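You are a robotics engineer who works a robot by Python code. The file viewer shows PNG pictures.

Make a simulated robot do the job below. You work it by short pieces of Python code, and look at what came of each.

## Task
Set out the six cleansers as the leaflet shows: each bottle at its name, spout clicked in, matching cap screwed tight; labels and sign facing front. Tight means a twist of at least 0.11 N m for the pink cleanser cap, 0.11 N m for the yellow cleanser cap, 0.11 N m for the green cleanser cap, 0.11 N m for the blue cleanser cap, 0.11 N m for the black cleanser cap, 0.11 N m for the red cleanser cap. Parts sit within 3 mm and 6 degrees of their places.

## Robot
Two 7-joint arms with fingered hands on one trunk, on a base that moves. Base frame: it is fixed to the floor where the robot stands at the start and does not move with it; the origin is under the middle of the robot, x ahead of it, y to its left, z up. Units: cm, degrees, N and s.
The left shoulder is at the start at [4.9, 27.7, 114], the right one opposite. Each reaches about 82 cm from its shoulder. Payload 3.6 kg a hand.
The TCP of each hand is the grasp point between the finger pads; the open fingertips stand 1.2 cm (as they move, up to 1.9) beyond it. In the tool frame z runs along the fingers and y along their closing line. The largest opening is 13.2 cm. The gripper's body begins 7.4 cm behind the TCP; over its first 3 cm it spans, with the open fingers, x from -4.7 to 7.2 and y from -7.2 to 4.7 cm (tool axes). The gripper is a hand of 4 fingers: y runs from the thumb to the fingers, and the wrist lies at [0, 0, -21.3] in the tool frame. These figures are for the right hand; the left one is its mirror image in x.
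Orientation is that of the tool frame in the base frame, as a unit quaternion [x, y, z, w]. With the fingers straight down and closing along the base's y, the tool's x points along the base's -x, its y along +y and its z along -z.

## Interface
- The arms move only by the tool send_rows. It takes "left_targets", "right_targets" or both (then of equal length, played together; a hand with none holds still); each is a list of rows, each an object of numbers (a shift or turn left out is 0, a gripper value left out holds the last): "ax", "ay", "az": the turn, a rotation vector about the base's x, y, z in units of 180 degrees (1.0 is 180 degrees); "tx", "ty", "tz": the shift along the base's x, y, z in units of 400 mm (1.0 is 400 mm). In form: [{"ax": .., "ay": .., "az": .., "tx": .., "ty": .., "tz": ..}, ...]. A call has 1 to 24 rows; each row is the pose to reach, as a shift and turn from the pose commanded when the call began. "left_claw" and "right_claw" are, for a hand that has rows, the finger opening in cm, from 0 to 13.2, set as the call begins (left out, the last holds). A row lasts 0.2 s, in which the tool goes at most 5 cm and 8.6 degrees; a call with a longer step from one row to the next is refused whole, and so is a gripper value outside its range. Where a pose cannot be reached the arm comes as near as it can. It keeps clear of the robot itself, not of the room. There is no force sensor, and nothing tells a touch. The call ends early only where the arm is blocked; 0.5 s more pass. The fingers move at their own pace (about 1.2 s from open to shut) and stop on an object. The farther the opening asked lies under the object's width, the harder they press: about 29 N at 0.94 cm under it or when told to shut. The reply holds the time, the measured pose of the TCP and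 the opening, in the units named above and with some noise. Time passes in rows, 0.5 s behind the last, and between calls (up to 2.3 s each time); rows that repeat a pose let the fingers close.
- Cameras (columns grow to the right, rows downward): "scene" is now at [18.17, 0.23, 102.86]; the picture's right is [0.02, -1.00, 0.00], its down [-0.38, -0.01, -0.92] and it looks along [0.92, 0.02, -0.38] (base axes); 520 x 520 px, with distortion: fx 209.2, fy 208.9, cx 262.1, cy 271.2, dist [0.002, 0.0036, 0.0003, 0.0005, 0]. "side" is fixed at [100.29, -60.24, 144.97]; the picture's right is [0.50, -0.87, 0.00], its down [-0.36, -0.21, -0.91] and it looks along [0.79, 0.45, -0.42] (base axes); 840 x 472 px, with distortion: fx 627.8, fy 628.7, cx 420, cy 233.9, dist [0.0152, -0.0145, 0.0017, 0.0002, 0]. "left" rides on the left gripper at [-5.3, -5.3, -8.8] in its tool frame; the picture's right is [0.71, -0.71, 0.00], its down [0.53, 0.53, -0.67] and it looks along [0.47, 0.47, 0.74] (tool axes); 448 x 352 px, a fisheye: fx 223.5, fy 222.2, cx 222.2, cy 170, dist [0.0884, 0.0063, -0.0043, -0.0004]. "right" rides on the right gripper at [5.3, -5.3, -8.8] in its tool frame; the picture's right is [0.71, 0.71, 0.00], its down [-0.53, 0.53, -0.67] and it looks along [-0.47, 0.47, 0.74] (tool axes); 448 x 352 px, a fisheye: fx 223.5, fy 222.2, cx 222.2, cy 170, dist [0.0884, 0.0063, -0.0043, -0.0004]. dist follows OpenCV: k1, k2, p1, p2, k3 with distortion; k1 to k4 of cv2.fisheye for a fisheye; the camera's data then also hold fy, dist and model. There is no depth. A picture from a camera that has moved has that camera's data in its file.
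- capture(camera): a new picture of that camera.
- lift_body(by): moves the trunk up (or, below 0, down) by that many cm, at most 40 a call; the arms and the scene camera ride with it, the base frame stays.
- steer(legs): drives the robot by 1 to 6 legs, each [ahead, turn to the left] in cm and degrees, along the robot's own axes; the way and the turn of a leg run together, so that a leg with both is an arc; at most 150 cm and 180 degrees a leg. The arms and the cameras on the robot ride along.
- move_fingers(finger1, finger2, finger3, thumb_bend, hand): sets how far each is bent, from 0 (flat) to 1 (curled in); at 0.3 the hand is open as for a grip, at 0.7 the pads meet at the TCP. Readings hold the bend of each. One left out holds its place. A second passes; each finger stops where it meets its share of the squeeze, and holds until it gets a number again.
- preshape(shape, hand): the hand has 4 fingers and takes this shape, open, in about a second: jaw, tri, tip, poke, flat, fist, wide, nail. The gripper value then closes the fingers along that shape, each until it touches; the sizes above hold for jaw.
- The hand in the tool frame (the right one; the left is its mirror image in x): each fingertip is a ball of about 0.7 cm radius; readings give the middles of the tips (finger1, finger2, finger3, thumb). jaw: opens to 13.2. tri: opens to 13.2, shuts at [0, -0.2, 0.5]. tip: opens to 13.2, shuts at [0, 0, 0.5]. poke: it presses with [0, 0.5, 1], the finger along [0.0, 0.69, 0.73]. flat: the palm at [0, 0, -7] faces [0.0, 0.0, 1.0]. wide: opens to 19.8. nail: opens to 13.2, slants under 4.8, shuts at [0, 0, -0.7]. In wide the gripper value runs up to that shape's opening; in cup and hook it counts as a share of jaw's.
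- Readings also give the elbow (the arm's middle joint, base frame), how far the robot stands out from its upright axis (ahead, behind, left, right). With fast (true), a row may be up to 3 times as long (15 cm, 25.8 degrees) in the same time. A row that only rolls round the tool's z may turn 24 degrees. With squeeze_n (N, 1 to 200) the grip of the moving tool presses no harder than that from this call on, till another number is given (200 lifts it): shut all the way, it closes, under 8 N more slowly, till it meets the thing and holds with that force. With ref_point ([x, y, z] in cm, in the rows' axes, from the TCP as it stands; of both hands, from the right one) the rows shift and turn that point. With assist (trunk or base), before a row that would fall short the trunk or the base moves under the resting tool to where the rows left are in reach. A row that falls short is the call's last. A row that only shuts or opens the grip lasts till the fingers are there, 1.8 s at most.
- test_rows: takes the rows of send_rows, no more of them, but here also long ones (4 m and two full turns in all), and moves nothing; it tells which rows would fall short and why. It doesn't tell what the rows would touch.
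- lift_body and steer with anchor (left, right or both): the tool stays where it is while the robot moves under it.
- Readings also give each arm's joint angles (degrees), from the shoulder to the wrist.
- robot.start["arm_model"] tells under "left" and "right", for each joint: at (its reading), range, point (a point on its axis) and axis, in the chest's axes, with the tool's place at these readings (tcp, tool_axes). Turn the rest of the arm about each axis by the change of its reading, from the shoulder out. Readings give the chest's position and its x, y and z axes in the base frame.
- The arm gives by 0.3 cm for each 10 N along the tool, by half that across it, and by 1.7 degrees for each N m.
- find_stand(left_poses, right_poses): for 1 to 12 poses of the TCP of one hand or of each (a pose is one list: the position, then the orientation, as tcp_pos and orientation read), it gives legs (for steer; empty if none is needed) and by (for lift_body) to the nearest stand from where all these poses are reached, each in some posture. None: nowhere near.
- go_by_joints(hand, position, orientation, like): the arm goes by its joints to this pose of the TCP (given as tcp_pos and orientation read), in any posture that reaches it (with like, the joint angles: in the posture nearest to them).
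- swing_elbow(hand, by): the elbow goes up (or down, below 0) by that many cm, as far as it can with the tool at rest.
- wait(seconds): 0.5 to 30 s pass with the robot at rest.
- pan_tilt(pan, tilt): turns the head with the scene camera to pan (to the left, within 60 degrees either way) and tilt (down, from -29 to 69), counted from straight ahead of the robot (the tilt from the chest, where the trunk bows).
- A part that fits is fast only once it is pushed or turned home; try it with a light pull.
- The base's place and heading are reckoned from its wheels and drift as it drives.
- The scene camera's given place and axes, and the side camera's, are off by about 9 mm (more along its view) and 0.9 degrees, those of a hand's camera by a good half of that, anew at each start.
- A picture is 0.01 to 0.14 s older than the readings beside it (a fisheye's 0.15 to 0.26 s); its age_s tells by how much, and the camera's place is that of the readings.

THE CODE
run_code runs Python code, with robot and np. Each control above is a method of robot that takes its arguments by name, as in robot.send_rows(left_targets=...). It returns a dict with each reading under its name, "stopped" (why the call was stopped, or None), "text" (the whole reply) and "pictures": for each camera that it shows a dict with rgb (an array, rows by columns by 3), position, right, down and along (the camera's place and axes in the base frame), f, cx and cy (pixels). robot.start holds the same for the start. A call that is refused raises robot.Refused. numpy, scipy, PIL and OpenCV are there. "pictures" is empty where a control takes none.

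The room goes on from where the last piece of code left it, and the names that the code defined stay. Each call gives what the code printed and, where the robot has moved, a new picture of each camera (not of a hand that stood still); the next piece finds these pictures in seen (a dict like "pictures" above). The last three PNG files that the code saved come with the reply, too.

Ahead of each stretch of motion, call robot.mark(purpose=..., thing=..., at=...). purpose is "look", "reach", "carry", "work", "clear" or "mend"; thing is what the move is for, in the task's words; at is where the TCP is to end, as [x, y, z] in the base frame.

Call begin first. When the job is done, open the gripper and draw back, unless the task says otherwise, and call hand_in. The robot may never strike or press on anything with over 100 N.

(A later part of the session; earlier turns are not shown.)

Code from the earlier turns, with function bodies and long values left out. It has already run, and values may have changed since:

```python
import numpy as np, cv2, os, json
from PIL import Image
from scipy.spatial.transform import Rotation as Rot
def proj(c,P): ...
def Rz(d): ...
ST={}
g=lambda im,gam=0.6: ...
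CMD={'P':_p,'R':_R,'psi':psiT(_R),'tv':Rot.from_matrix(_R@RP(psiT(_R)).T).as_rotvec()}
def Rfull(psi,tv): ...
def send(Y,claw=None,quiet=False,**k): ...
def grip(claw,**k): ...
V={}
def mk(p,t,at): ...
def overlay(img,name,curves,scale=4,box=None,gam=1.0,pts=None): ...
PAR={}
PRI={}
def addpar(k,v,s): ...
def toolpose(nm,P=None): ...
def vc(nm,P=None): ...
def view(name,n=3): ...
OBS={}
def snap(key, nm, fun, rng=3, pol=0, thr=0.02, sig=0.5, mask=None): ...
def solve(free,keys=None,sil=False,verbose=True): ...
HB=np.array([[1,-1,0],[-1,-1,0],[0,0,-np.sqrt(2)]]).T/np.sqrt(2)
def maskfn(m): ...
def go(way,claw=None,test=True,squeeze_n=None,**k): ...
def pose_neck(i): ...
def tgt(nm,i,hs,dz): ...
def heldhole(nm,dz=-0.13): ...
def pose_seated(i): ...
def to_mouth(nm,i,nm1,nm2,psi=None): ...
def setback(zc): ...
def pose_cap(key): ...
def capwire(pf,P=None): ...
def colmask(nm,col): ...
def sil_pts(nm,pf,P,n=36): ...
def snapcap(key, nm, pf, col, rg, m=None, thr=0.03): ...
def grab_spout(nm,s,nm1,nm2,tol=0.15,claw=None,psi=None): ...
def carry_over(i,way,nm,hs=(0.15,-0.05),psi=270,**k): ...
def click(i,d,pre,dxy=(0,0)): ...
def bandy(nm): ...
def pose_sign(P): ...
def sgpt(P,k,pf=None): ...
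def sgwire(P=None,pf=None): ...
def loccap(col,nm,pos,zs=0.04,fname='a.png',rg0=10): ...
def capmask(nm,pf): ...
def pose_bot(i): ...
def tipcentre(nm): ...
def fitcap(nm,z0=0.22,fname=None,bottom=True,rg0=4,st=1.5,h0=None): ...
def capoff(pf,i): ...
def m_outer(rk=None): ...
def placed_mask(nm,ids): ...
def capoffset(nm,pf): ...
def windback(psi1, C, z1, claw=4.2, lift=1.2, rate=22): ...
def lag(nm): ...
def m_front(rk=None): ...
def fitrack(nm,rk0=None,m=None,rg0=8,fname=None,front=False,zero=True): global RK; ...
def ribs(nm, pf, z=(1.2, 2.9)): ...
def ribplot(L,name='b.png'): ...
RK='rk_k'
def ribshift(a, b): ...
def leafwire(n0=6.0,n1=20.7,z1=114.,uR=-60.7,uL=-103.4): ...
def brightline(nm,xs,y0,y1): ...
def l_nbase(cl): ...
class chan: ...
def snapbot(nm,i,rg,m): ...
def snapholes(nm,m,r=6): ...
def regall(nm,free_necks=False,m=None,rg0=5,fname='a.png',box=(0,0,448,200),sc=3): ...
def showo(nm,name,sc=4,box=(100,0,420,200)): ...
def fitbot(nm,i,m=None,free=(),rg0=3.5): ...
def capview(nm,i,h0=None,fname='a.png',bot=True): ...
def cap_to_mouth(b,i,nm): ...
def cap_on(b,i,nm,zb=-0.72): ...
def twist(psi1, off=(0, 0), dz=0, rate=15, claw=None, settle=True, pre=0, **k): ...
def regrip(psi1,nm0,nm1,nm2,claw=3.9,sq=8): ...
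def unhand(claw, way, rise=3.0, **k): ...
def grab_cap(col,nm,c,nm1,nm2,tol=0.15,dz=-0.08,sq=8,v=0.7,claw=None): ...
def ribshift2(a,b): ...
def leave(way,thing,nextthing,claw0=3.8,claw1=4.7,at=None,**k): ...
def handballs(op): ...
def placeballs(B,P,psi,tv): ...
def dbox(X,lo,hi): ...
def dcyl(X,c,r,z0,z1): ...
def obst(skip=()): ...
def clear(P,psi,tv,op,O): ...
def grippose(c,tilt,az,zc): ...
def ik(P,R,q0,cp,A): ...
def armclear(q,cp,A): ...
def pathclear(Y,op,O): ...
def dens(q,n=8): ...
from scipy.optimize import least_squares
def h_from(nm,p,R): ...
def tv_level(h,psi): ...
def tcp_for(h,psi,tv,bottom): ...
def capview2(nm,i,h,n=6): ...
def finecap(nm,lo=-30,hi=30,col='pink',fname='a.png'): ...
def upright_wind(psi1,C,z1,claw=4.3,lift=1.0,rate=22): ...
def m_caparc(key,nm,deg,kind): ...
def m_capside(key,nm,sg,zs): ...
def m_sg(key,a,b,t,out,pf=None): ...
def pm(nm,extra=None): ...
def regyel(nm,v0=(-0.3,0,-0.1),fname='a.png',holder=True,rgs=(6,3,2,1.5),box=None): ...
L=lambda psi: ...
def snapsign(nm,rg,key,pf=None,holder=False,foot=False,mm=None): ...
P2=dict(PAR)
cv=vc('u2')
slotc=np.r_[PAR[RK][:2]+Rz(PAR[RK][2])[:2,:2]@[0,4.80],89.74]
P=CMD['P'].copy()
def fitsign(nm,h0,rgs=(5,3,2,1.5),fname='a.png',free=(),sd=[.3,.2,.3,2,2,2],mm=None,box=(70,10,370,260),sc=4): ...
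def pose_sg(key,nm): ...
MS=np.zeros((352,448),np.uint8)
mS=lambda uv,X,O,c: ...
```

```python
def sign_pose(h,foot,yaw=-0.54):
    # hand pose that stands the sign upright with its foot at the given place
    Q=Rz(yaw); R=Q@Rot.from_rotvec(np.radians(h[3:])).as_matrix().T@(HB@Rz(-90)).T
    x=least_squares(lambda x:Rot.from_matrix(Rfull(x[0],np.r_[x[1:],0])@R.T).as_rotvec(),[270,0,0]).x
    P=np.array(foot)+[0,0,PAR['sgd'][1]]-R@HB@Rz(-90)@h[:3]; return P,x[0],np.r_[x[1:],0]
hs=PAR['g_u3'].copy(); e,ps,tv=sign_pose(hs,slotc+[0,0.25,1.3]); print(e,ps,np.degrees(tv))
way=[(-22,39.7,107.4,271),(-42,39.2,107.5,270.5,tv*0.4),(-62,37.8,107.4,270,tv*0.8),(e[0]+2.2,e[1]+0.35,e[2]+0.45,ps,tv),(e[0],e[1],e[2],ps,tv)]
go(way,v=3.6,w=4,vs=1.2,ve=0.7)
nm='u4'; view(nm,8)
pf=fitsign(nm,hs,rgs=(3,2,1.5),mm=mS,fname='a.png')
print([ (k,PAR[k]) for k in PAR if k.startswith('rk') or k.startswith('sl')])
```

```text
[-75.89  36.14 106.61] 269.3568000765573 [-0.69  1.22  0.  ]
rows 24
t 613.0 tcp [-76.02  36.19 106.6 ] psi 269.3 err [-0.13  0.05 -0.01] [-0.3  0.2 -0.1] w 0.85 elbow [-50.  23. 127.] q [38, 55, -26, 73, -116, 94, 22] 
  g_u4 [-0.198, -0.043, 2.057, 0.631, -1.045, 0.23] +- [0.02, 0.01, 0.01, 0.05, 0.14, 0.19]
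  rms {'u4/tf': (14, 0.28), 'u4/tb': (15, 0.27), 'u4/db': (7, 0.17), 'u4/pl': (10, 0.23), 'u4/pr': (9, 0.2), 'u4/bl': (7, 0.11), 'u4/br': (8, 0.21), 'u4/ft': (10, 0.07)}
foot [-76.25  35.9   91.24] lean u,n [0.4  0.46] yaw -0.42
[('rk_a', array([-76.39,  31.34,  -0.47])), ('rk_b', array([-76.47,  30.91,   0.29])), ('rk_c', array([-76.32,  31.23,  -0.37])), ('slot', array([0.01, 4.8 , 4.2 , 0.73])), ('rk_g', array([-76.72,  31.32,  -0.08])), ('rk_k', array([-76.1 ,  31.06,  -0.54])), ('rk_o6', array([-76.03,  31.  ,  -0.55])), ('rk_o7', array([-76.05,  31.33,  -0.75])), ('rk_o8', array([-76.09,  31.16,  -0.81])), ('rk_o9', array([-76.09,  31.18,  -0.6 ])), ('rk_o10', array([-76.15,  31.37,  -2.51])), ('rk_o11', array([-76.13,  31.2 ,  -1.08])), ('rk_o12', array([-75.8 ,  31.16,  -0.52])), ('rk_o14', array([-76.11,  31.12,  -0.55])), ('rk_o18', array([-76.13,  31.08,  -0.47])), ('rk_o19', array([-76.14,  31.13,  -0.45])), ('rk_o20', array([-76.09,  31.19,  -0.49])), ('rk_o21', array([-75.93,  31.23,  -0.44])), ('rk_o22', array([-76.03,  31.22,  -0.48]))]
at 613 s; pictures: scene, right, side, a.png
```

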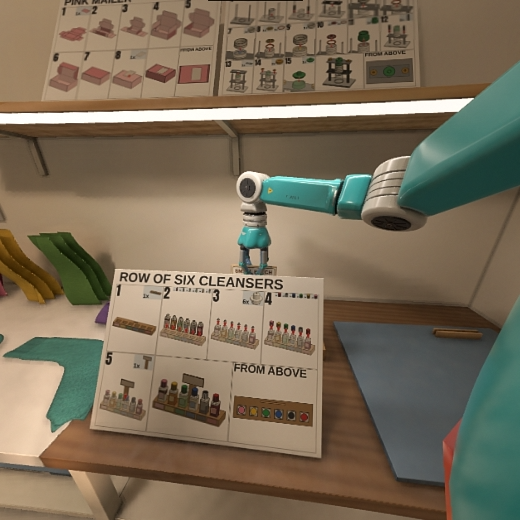

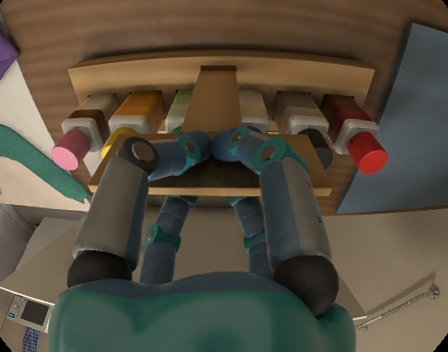

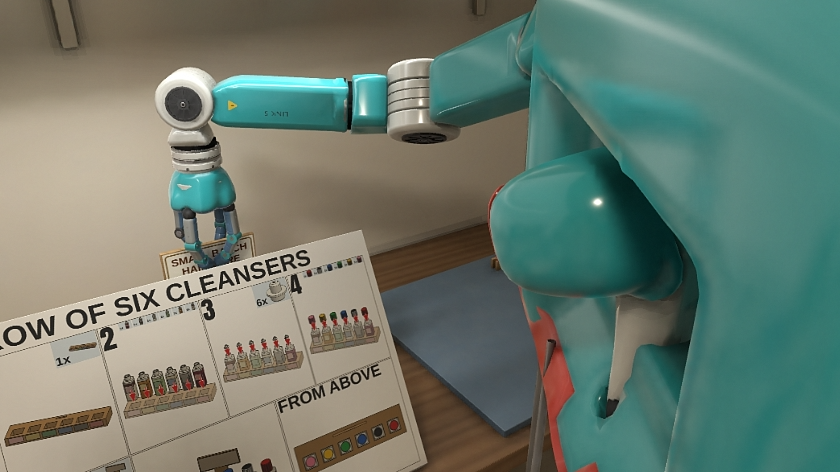

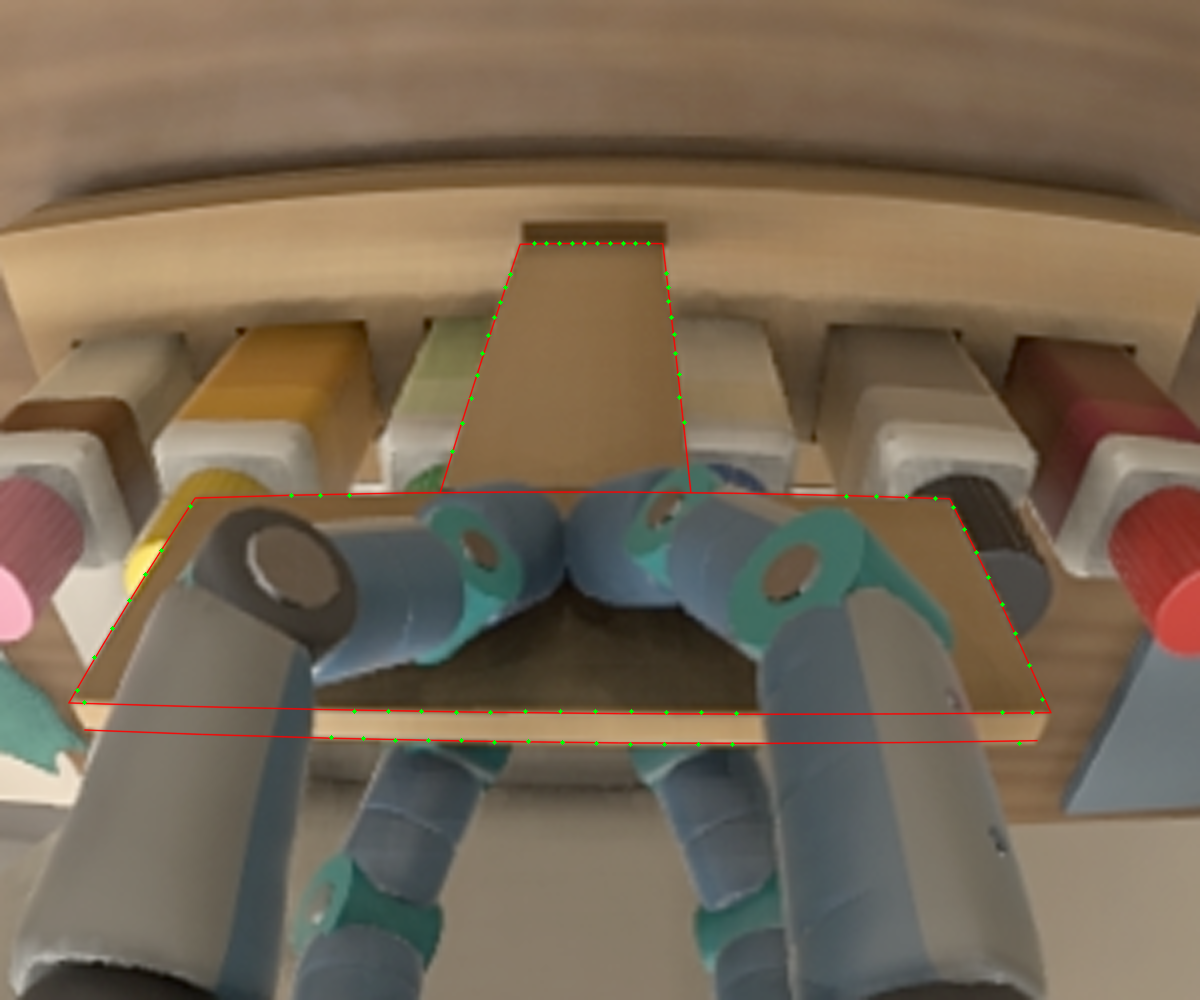

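```python
def signmask(nm,pf):
    m=MS.copy(); cv=vc(nm); f=lambda *k:np.array([sgpt(PAR,a,pf) for a in k])
    for q in (f('BbLd','BbLu','BfLu','BfRu','BbRu','BbRd','BbLd'),f('PbLu','PbLd','PbRd','PbRu','PbLu')): cv2.fillPoly(m,[proj(cv,dens(q)).round().astype(np.int32)],1)
    return cv2.dilate(m,np.ones((3,3)))
def slotedge(side,t):
    def f(P):
        A=Rz(P[RK][2]); s_=P['slot']; t_=np.array(t)
        X,O,Tn={'b':(np.c_[t_*s_[2]/2,0*t_+s_[3]/2,0*t_],[0,1,0],[1,0,0]),'l':(np.c_[0*t_-s_[2]/2,t_*s_[3]/2,0*t_],[-1,0,0],[0,1,0]),'r':(np.c_[0*t_+s_[2]/2,t_*s_[3]/2,0*t_],[1,0,0],[0,1,0])}[side]
        return (X+[s_[0],s_[1],0])@A.T+np.r_[P[RK][:2],P['rz']],np.tile(A@O,(len(t_),1)),np.tile(A@Tn,(len(t_),1))
    return f
def regslot(nm,pf,slot=True,fname='a.png',v0=(0.1,-0.2,0)):
    PRI['v_'+nm][1][:]=[.3,.3,.2,.15,.15,.3]; PAR['v_'+nm][:3]=v0
    for rg in (3,2,1.5):
        m=signmask(nm,pf); mf=maskfn(m|placed_mask(nm,range(6))); ks=[(nm,'outer')]
        snap('outer',nm,m_outer(RK),rg,-1,mask=mf,thr=0.012,sig=0.6)
        if slot:
            snap('sb',nm,slotedge('b',np.linspace(-0.85,0.85,12)),min(rg,2),+1,mask=maskfn(m),sig=0.3)
            for s_ in 'lr': snap('s'+s_,nm,slotedge(s_,[0.45,0.2,0]),rg,+1,mask=maskfn(m),sig=0.3)
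            ks+=[(nm,k) for k in('sb','sl','sr')]
        solve(['v_'+nm],ks,verbose=2 if rg==1.5 else False)
    p,R=pf(PAR); sc=np.r_[PAR[RK][:2]+Rz(PAR[RK][2])[:2,:2]@PAR['slot'][:2],PAR['rz']]; d=p-sc
    print('foot - slot',d,'lean',np.degrees(R[:2,2]),'yaw',round(np.degrees(np.arctan2(R[1,0],R[0,0]))-PAR[RK][2],2))
    cv=vc(nm); f=lambda *k:np.array([sgpt(PAR,a,pf) for a in k]); s_=PAR['slot']; sq=sc+np.array([[-1,-1,0],[-1,1,0],[1,1,0],[1,-1,0],[-1,-1,0]])*[s_[2]/2,s_[3]/2,0]@Rz(PAR[RK][2]).T; uv=proj(cv,sc)
    overlay(V[nm],fname,[(proj(cv,dens(f('PbLu','PbLd','PbRd','PbRu'),20)),0),(proj(cv,sq),2)],scale=18,box=(uv[0]-34,uv[1]-18,uv[0]+34,uv[1]+20),gam=0.8,pts=np.vstack([OBS[k][2] for k in ks]))
    return d
d=regslot('u4',pf)
```

```text
v_u4 [0.181, -0.172, -0.114, -0.015, -0.013, -0.002] +- [0.04, 0.05, 0.05, 0.15, 0.11, 0.08]
  rms {'u4/outer': (30, 0.13), 'u4/sb': (12, 0.04), 'u4/sl': (3, 0.11), 'u4/sr': (3, 0.1)}
foot - slot [-0.02 -0.14  1.38] lean [0.39 0.48] yaw 0.12
at 613 s; pictures: a.png
```

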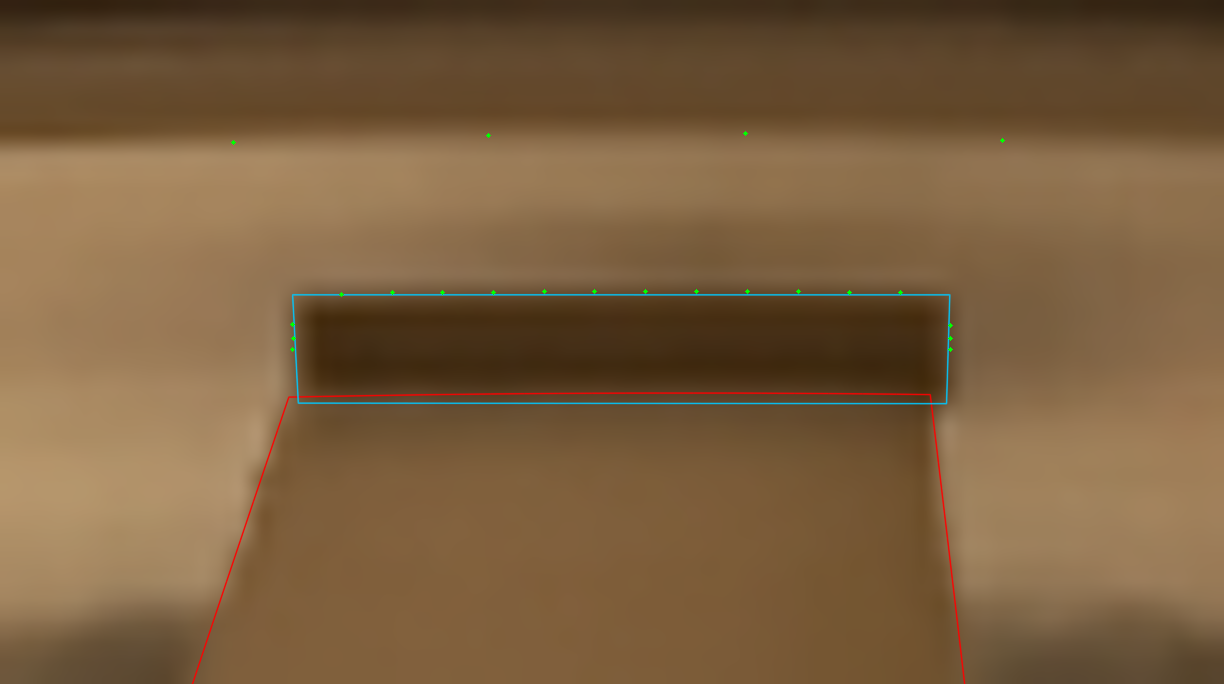

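```python
P=CMD['P'].copy(); ps=CMD['psi']; tv=CMD['tv']; t=P-d+[0,0,0.35]
go([(t[0],t[1],t[2]+0.5,ps,tv),(t[0],t[1],t[2],ps,tv)],v=0.4,w=2)
nm='u5'; view(nm,8); pf=fitsign(nm,PAR['g_u4'].copy(),rgs=(2,1.5,1.5),mm=mS,fname=None,sd=[.1,.05,.05,.3,.5,.5]); d=regslot(nm,pf,v0=PAR['v_u4'][:3])
```

```text
rows 5
t 614.5 tcp [-75.74  36.31 105.78] psi 269.3 err [0.12 0.03 0.2 ] [-0.3  0.2 -0.1] w 0.78 elbow [-50.  23. 127.] q [37, 55, -26, 72, -116, 93, 21] 
  g_u5 [-0.165, -0.029, 2.048, 0.194, -0.514, 0.207] +- [0.02, 0.01, 0.01, 0.07, 0.13, 0.17]
  rms {'u5/tf': (14, 0.13), 'u5/tb': (15, 0.12), 'u5/db': (8, 0.21), 'u5/pl': (10, 0.35), 'u5/pr': (9, 0.17), 'u5/bl': (7, 0.13), 'u5/br': (8, 0.09), 'u5/ft': (5, 0.21)}
foot [-76.26  36.03  90.09] lean u,n [0.85 0.73] yaw -0.4
  v_u5 [0.207, -0.298, 0.014, -0.027, 0.047, -0.071] +- [0.06, 0.04, 0.05, 0.15, 0.12, 0.08]
  rms {'u5/outer': (30, 0.19), 'u5/sb': (12, 0.19), 'u5/sl': (1, 0.17)}
foot - slot [-0.03 -0.13  0.36] lean [0.89 0.76] yaw 0.07
at 615 s; pictures: scene, right, side, a.png
```

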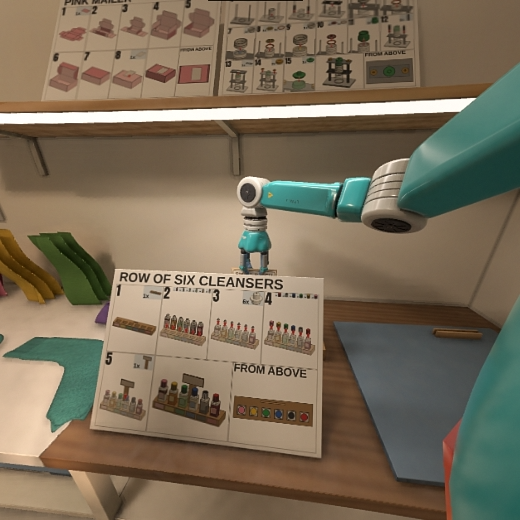

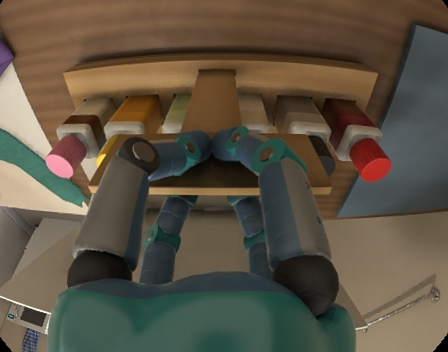

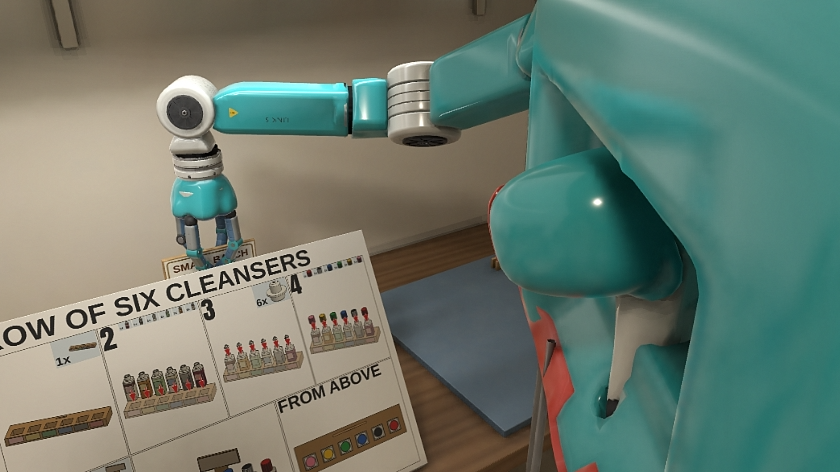

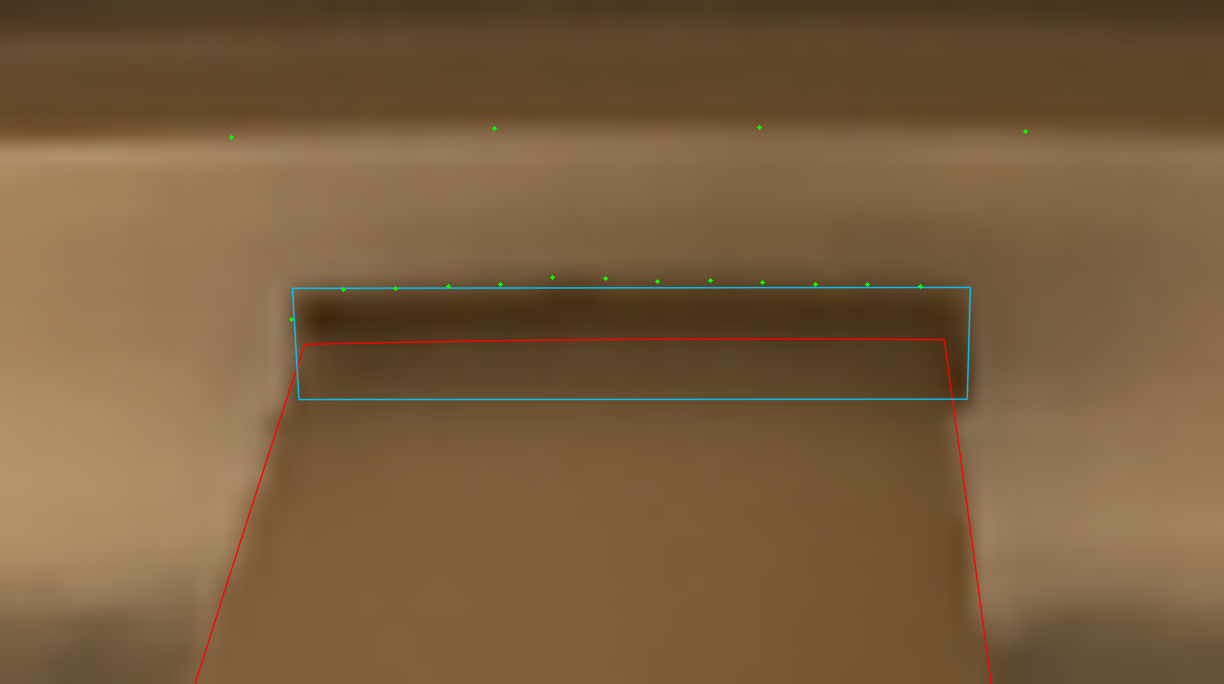

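```python
view('u5b',8)
def crop(n,box,s=12): x0,y0,x1,y1=box; return cv2.resize(g(V[n]['rgb'][y0:y1,x0:x1],0.7),None,fx=s,fy=s,interpolation=cv2.INTER_CUBIC)
ims=[crop(n,(182,55,252,110),9) for n in ('u3','u4','u5','u5b')]
for im in ims:
    for x in (198,236): cv2.line(im,((x-182)*9+4,0),((x-182)*9+4,40),(255,0,0),1)
    cv2.line(im,(0,(71-55)*9+4),(60,(71-55)*9+4),(255,0,0),1)
Image.fromarray(np.vstack([np.hstack(ims[:2]),np.hstack(ims[2:])])).save('a.png')
for nm in ('u4','u5','u5b'):
    pf_=fitsign(nm,PAR['g_u5'].copy(),rgs=(3,2,1.5),mm=mS,fname=None,sd=[.1,.05,.05,.5,.8,.5])
```

```text
g_u4 [-0.193, -0.042, 2.058, 0.625, -1.018, 0.2] +- [0.02, 0.01, 0.01, 0.05, 0.13, 0.17]
  rms {'u4/tf': (14, 0.28), 'u4/tb': (15, 0.27), 'u4/db': (7, 0.18), 'u4/pl': (10, 0.23), 'u4/pr': (9, 0.2), 'u4/bl': (7, 0.11), 'u4/br': (8, 0.22), 'u4/ft': (10, 0.07)}
foot [-76.07  35.72  91.13] lean u,n [0.41 0.48] yaw -0.45
  g_u5 [-0.158, -0.028, 2.048, 0.206, -0.469, 0.161] +- [0.02, 0.01, 0.01, 0.08, 0.13, 0.17]
  rms {'u5/tf': (14, 0.13), 'u5/tb': (15, 0.12), 'u5/db': (8, 0.2), 'u5/pl': (10, 0.33), 'u5/pr': (9, 0.17), 'u5/bl': (7, 0.13), 'u5/br': (8, 0.09), 'u5/ft': (3, 0.17)}
foot [-76.08  35.73  90.1 ] lean u,n [0.94 0.75] yaw -0.52
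  g_u5b [-0.157, -0.027, 2.049, 0.186, -0.455, 0.147] +- [0.02, 0.01, 0.01, 0.08, 0.13, 0.17]
  rms {'u5b/tf': (14, 0.13), 'u5b/tb': (15, 0.13), 'u5b/db': (8, 0.21), 'u5b/pl': (10, 0.33), 'u5b/pr': (9, 0.18), 'u5b/bl': (7, 0.13), 'u5b/br': (8, 0.1), 'u5b/ft': (3, 0.16)}
foot [-76.27  36.03  90.09] lean u,n [0.91 0.74] yaw -0.46
at 615 s; pictures: a.png
```

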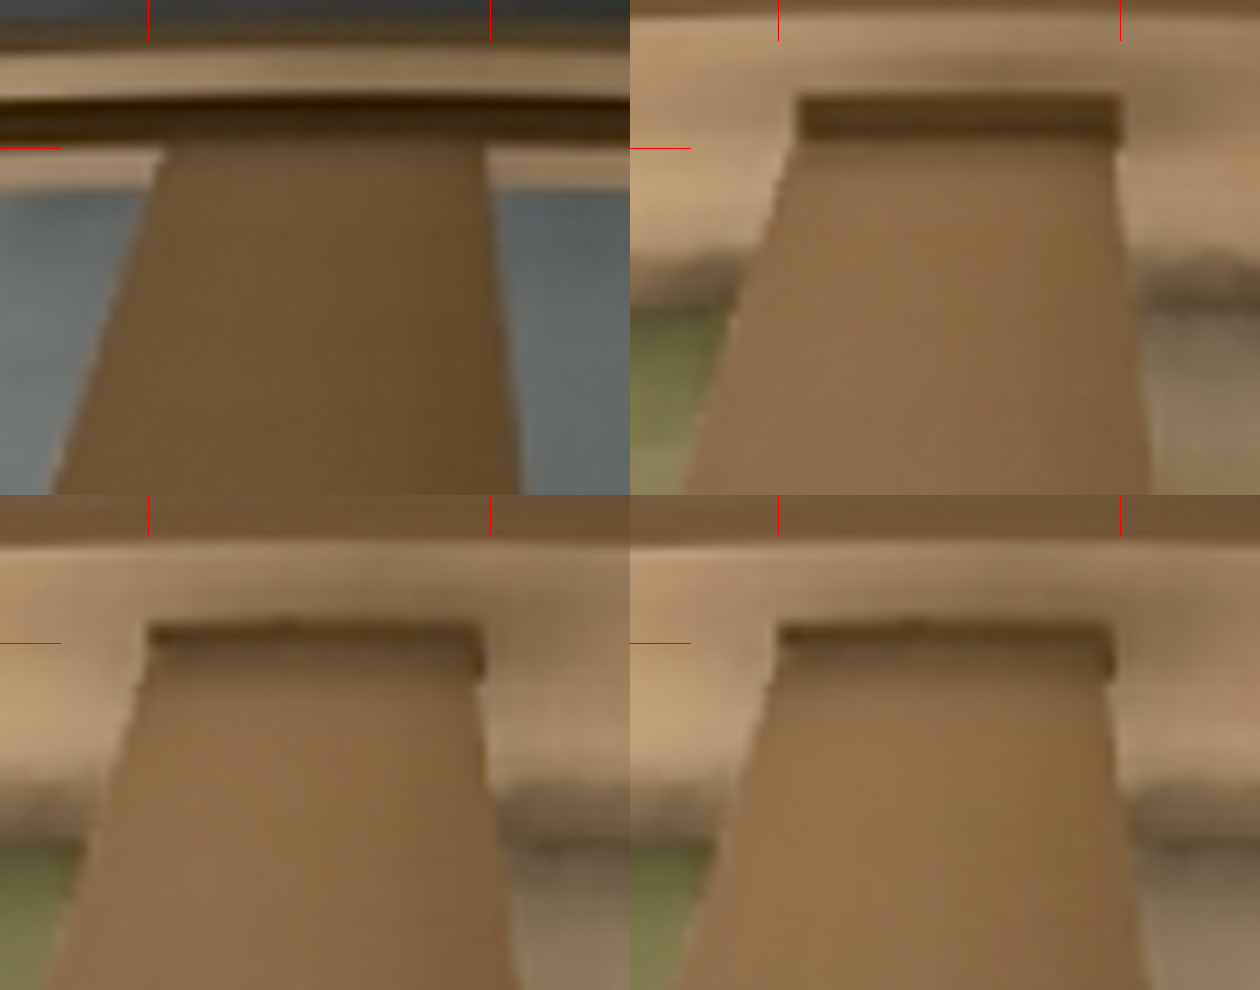

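```python
P=CMD['P'].copy(); ps=CMD['psi']; tv=CMD['tv']; dd=np.array([0.05,0.15])
Y=np.array([np.r_[P+[dd[0]*a,dd[1]*a,z],ps,tv] for a,z in ((0.5,0.08),(1,0.05),(1,-0.1),(1,-0.35),(1,-0.6),(1,-0.8),(1,-0.85))])
send(Y)
nm='u6'; view(nm,8); pf=fitsign(nm,PAR['g_u5'].copy(),rgs=(3,2,1.5),mm=mS,fname=None,sd=[.1,.1,.15,1,1,.5]); d=regslot(nm,pf,v0=PAR['v_u5'][:3],slot=False)
```

```text
t 616.4 tcp [-75.66  36.49 104.8 ] psi 269.3 err [0.15 0.06 0.07] [-0.3  0.2 -0.1] w 0.83 elbow [-50.  22. 126.] q [37, 54, -27, 71, -117, 92, 20] 
  g_u6 [-0.17, -0.03, 2.049, 0.288, -0.593, 0.202] +- [0.02, 0.01, 0.01, 0.06, 0.13, 0.17]
  rms {'u6/tf': (14, 0.21), 'u6/tb': (15, 0.15), 'u6/db': (8, 0.13), 'u6/pl': (10, 0.26), 'u6/pr': (9, 0.63), 'u6/bl': (7, 0.13), 'u6/br': (8, 0.14), 'u6/ft': (10, 0.75)}
foot [-76.14  36.13  89.19] lean u,n [0.72 0.72] yaw -0.42
  v_u6 [0.059, -0.259, 0.055, -0.018, -0.008, -0.006] +- [0.09, 0.04, 0.05, 0.15, 0.14, 0.08]
  rms {'u6/outer': (30, 0.13)}
foot - slot [-0.04  0.   -0.5 ] lean [0.72 0.73] yaw 0.12
at 616 s; pictures: scene, right, side, a.png
```

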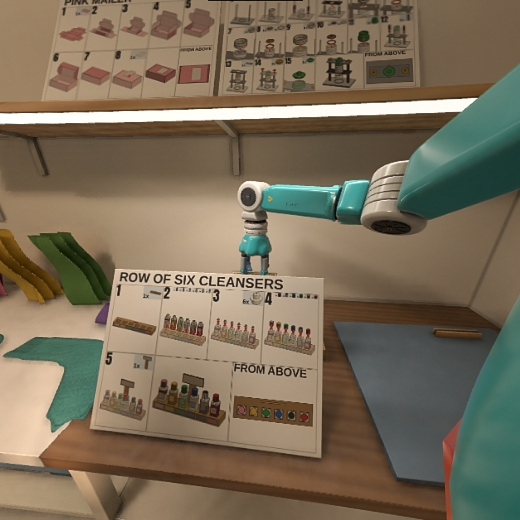

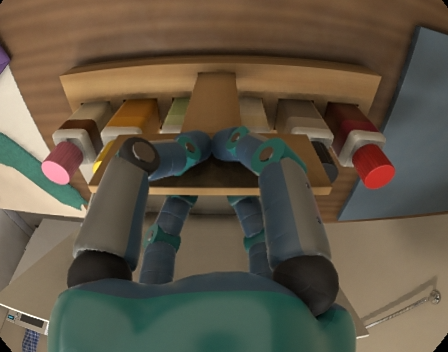

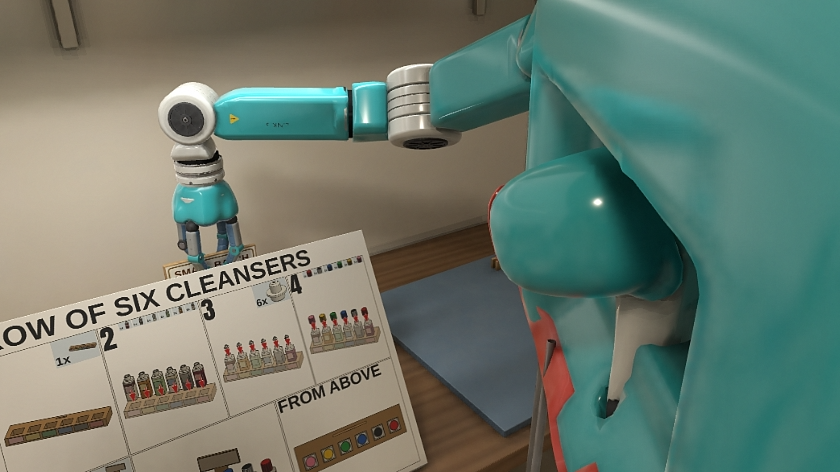

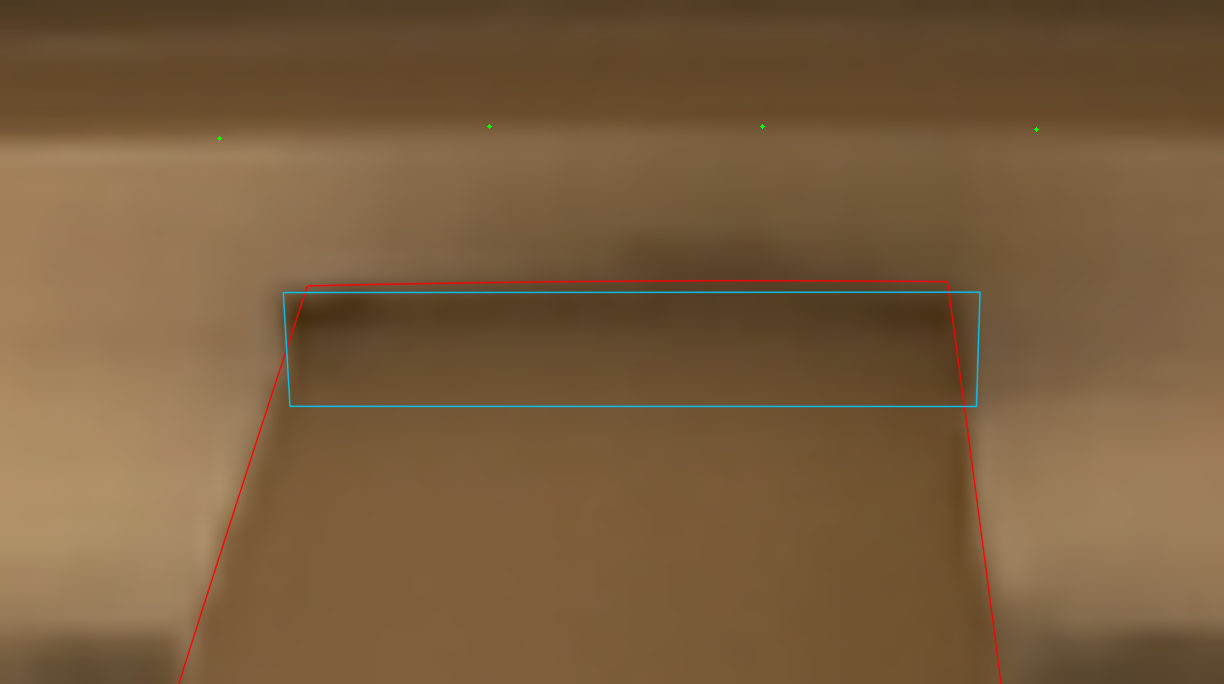

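```python
P=CMD['P'].copy(); ps=CMD['psi']; tv=CMD['tv']; dd=np.array([-0.14,-0.17])
tv2=tv+np.radians([0.5,-0.5,0])*0
go([(P[0]+dd[0]*0.6,P[1]+dd[1]*0.6,P[2]-0.8,ps,tv),(P[0]+dd[0],P[1]+dd[1],P[2]-1.7,ps,tv)],v=0.4,w=2)
def signcheck(nm,h0,v0):
    view(nm,8); key='g_'+nm; addpar(key,h0,[.15,.15,.3,1.5,1.5,.5]); pf=pose_sg(key,nm)
    for rg in (5,2.5,1.5):
        ks=snapsign(nm,rg,None,pf=pf,foot=False,mm=mS); solve([key],ks,verbose=False)
    print(key,PAR[key]); return pf,regslot(nm,pf,v0=v0,slot=False)
pf,d=signcheck('u7',PAR['g_u6'].copy(),PAR['v_u6'][:3])
```

```text
rows 7
t 618.3 tcp [-75.88  36.23 103.03] psi 269.3 err [ 0.08 -0.03  0.  ] [-0.2  0.2 -0.1] w 0.82 elbow [-50.  22. 126.] q [36, 53, -28, 70, -118, 90, 20] 
g_u7 [-0.18 -0.07  2.05  1.17 -0.9   0.16]
  v_u7 [0.115, -0.076, -0.01, -0.005, -0.012, 0.042] +- [0.08, 0.04, 0.04, 0.15, 0.14, 0.08]
  rms {'u7/outer': (30, 0.14)}
foot - slot [-0.09  0.05 -2.16] lean [ 0.41 -0.12] yaw 0.08
at 618 s; pictures: scene, right, side, a.png
```

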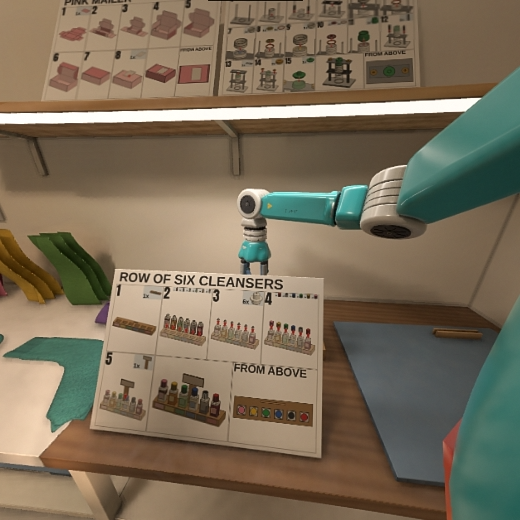

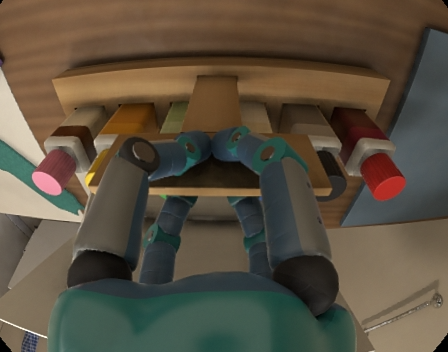

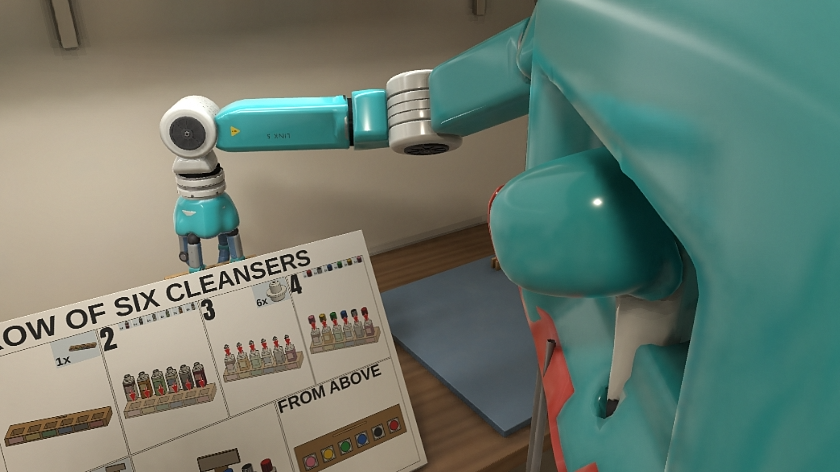

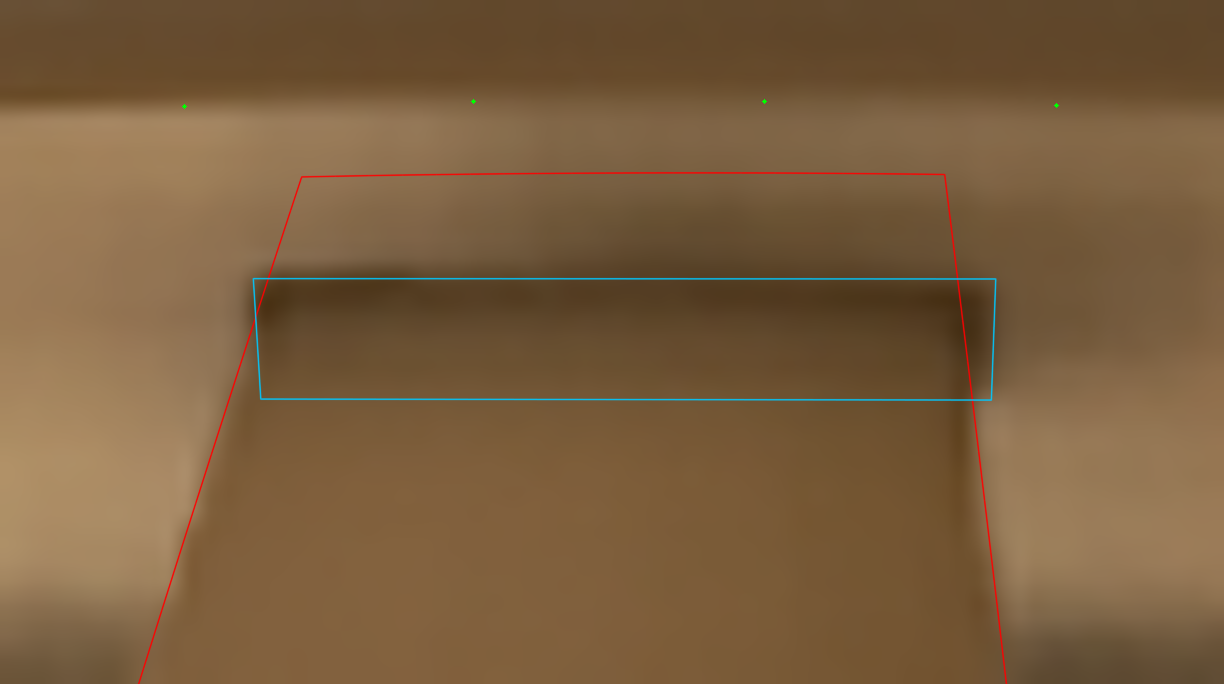

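```python
mk('work','sign',(slotc[0],slotc[1],102.6))
P=CMD['P'].copy(); go([(P[0]-0.02,P[1]+0.02,P[2]-0.62,ps,tv)],v=0.25,w=2)
pf,d=signcheck('u8',PAR['g_u7'].copy(),PAR['v_u7'][:3]); print(ST['right_fingertips'])
```

```text
rows 5
t 619.8 tcp [-75.98  36.29 102.81] psi 269.4 err [-0.    0.01  0.4 ] [-0.   0.4  0. ] w 0.86 elbow [-50.  22. 126.] q [37, 53, -28, 69, -118, 90, 20] 
g_u8 [-0.2  -0.05  2.1   0.84 -1.52  0.26]
  v_u8 [-0.019, -0.158, -0.029, -0.008, 0.006, 0.045] +- [0.08, 0.04, 0.04, 0.15, 0.14, 0.08]
  rms {'u8/outer': (30, 0.11)}
foot - slot [-0.07  0.08 -2.39] lean [-0.03  0.05] yaw 0.23
[[0.89, 0.07, 0.41], [-0.01, 1.09, 0.48], [-0.95, 0.06, 0.43], [-0.04, -0.88, 0.49]]
at 620 s; pictures: scene, side, a.png
```

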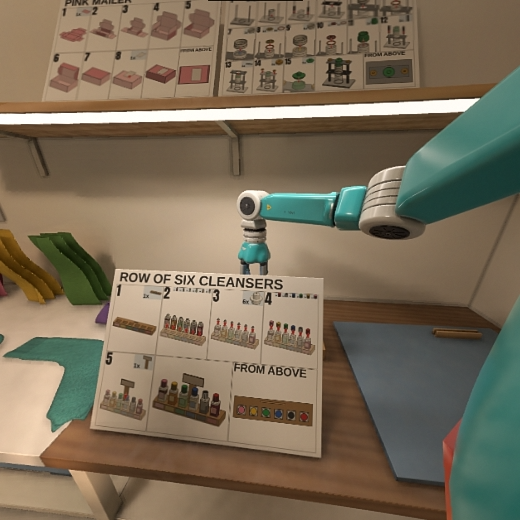

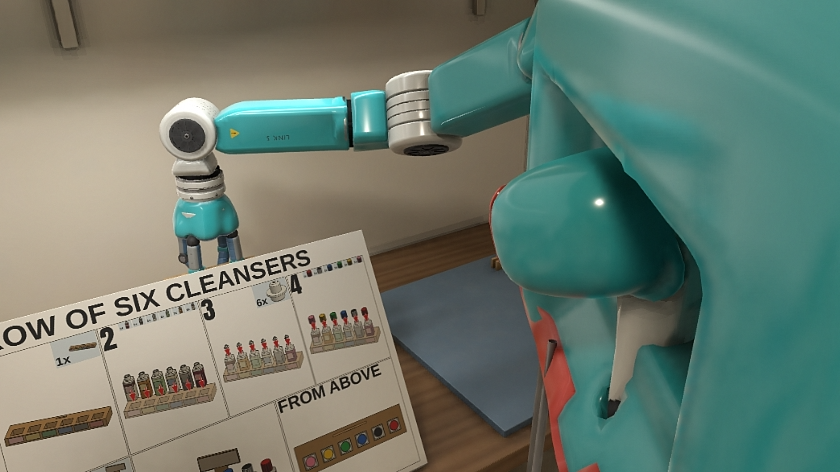

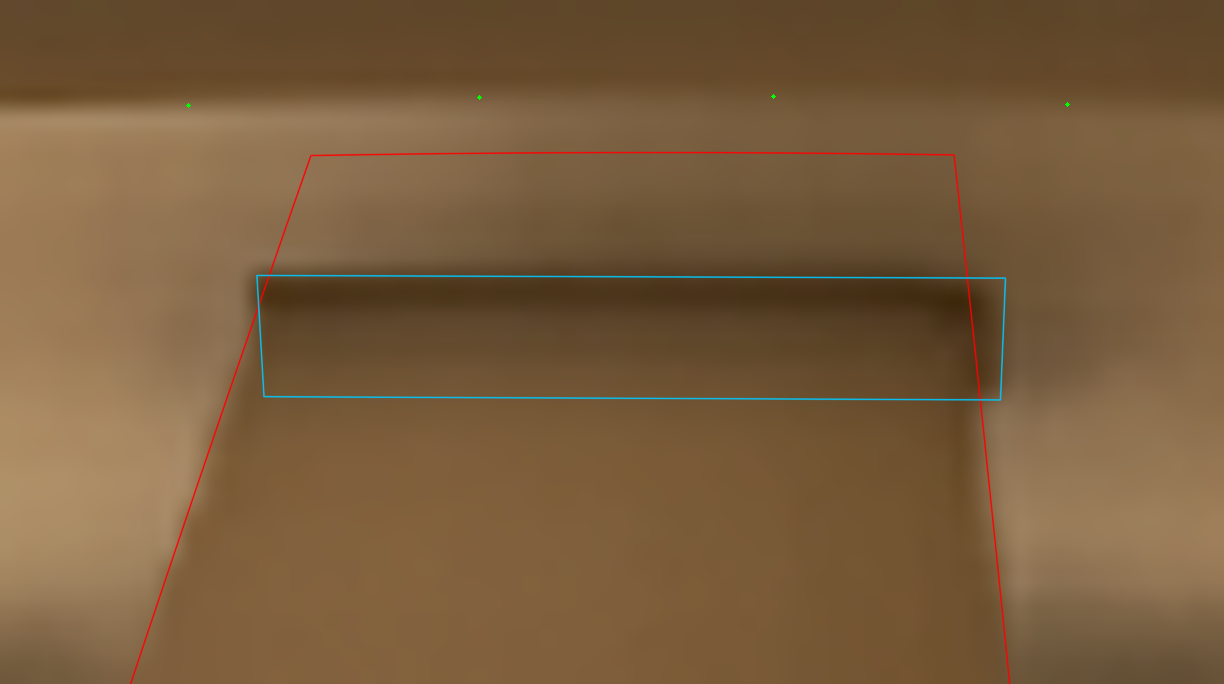

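```python
mk('clear','sign',(slotc[0],slotc[1],108.3))
P=CMD['P'].copy(); ps=CMD['psi']; tv=CMD['tv']
send(np.array([np.r_[P+[0,0,z],ps,tv] for z in (0.15,0.27,0.3)]),0,squeeze_n=2)
P=CMD['P'].copy()
Y=np.array([np.r_[P+[0,0,z],ps,tv] for z in (0.01,0.02,0.05,0.4,1.2,2.3,3.5,4.6,5.3,5.55,5.6)])
send(Y,4.5)
nm='u9'; view(nm,8)
key='sgR'; addpar(key,[slotc[0],slotc[1],-0.5,0,0,87.35],[.15,.12,1.5,3,3,0.1])
def pose_sgR(P): s=P['sgR']; return np.r_[s[:2],s[5]],Rz(s[2])@Rot.from_rotvec(np.radians([s[3],s[4],0])).as_matrix()
cv=vc(nm); f=lambda *k:np.array([sgpt(PAR,a,pose_sgR) for a in k]); PAR['v_u9'][:3]=[0.1,-0.2,0]; cv=vc(nm)
overlay(V[nm],'a.png',[(proj(cv,dens(q)),0) for q in (f('BbLd','BbLu','BbRu','BbRd','BbLd'),f('PbLu','PbLd','PbRd','PbRu'),f('BfLu','BfRu'))],scale=4,box=(50,10,390,230),gam=0.7)
```

```text
t 620.9 tcp [-75.94  36.11 102.85] psi 269.4 err [ 0.04 -0.17  0.14] [-0.2  0.2  0. ] w 0.91 elbow [-51.  22. 126.] q [37, 53, -28, 69, -118, 90, 20] 
t 624.5 tcp [-75.92  36.31 108.39] psi 269.4 err [0.06 0.03 0.08] [-0.2  0.2  0. ] w 4.64 elbow [-50.  23. 128.] q [38, 55, -24, 74, -116, 97, 22]
at 625 s; pictures: scene, right, side, a.png
```

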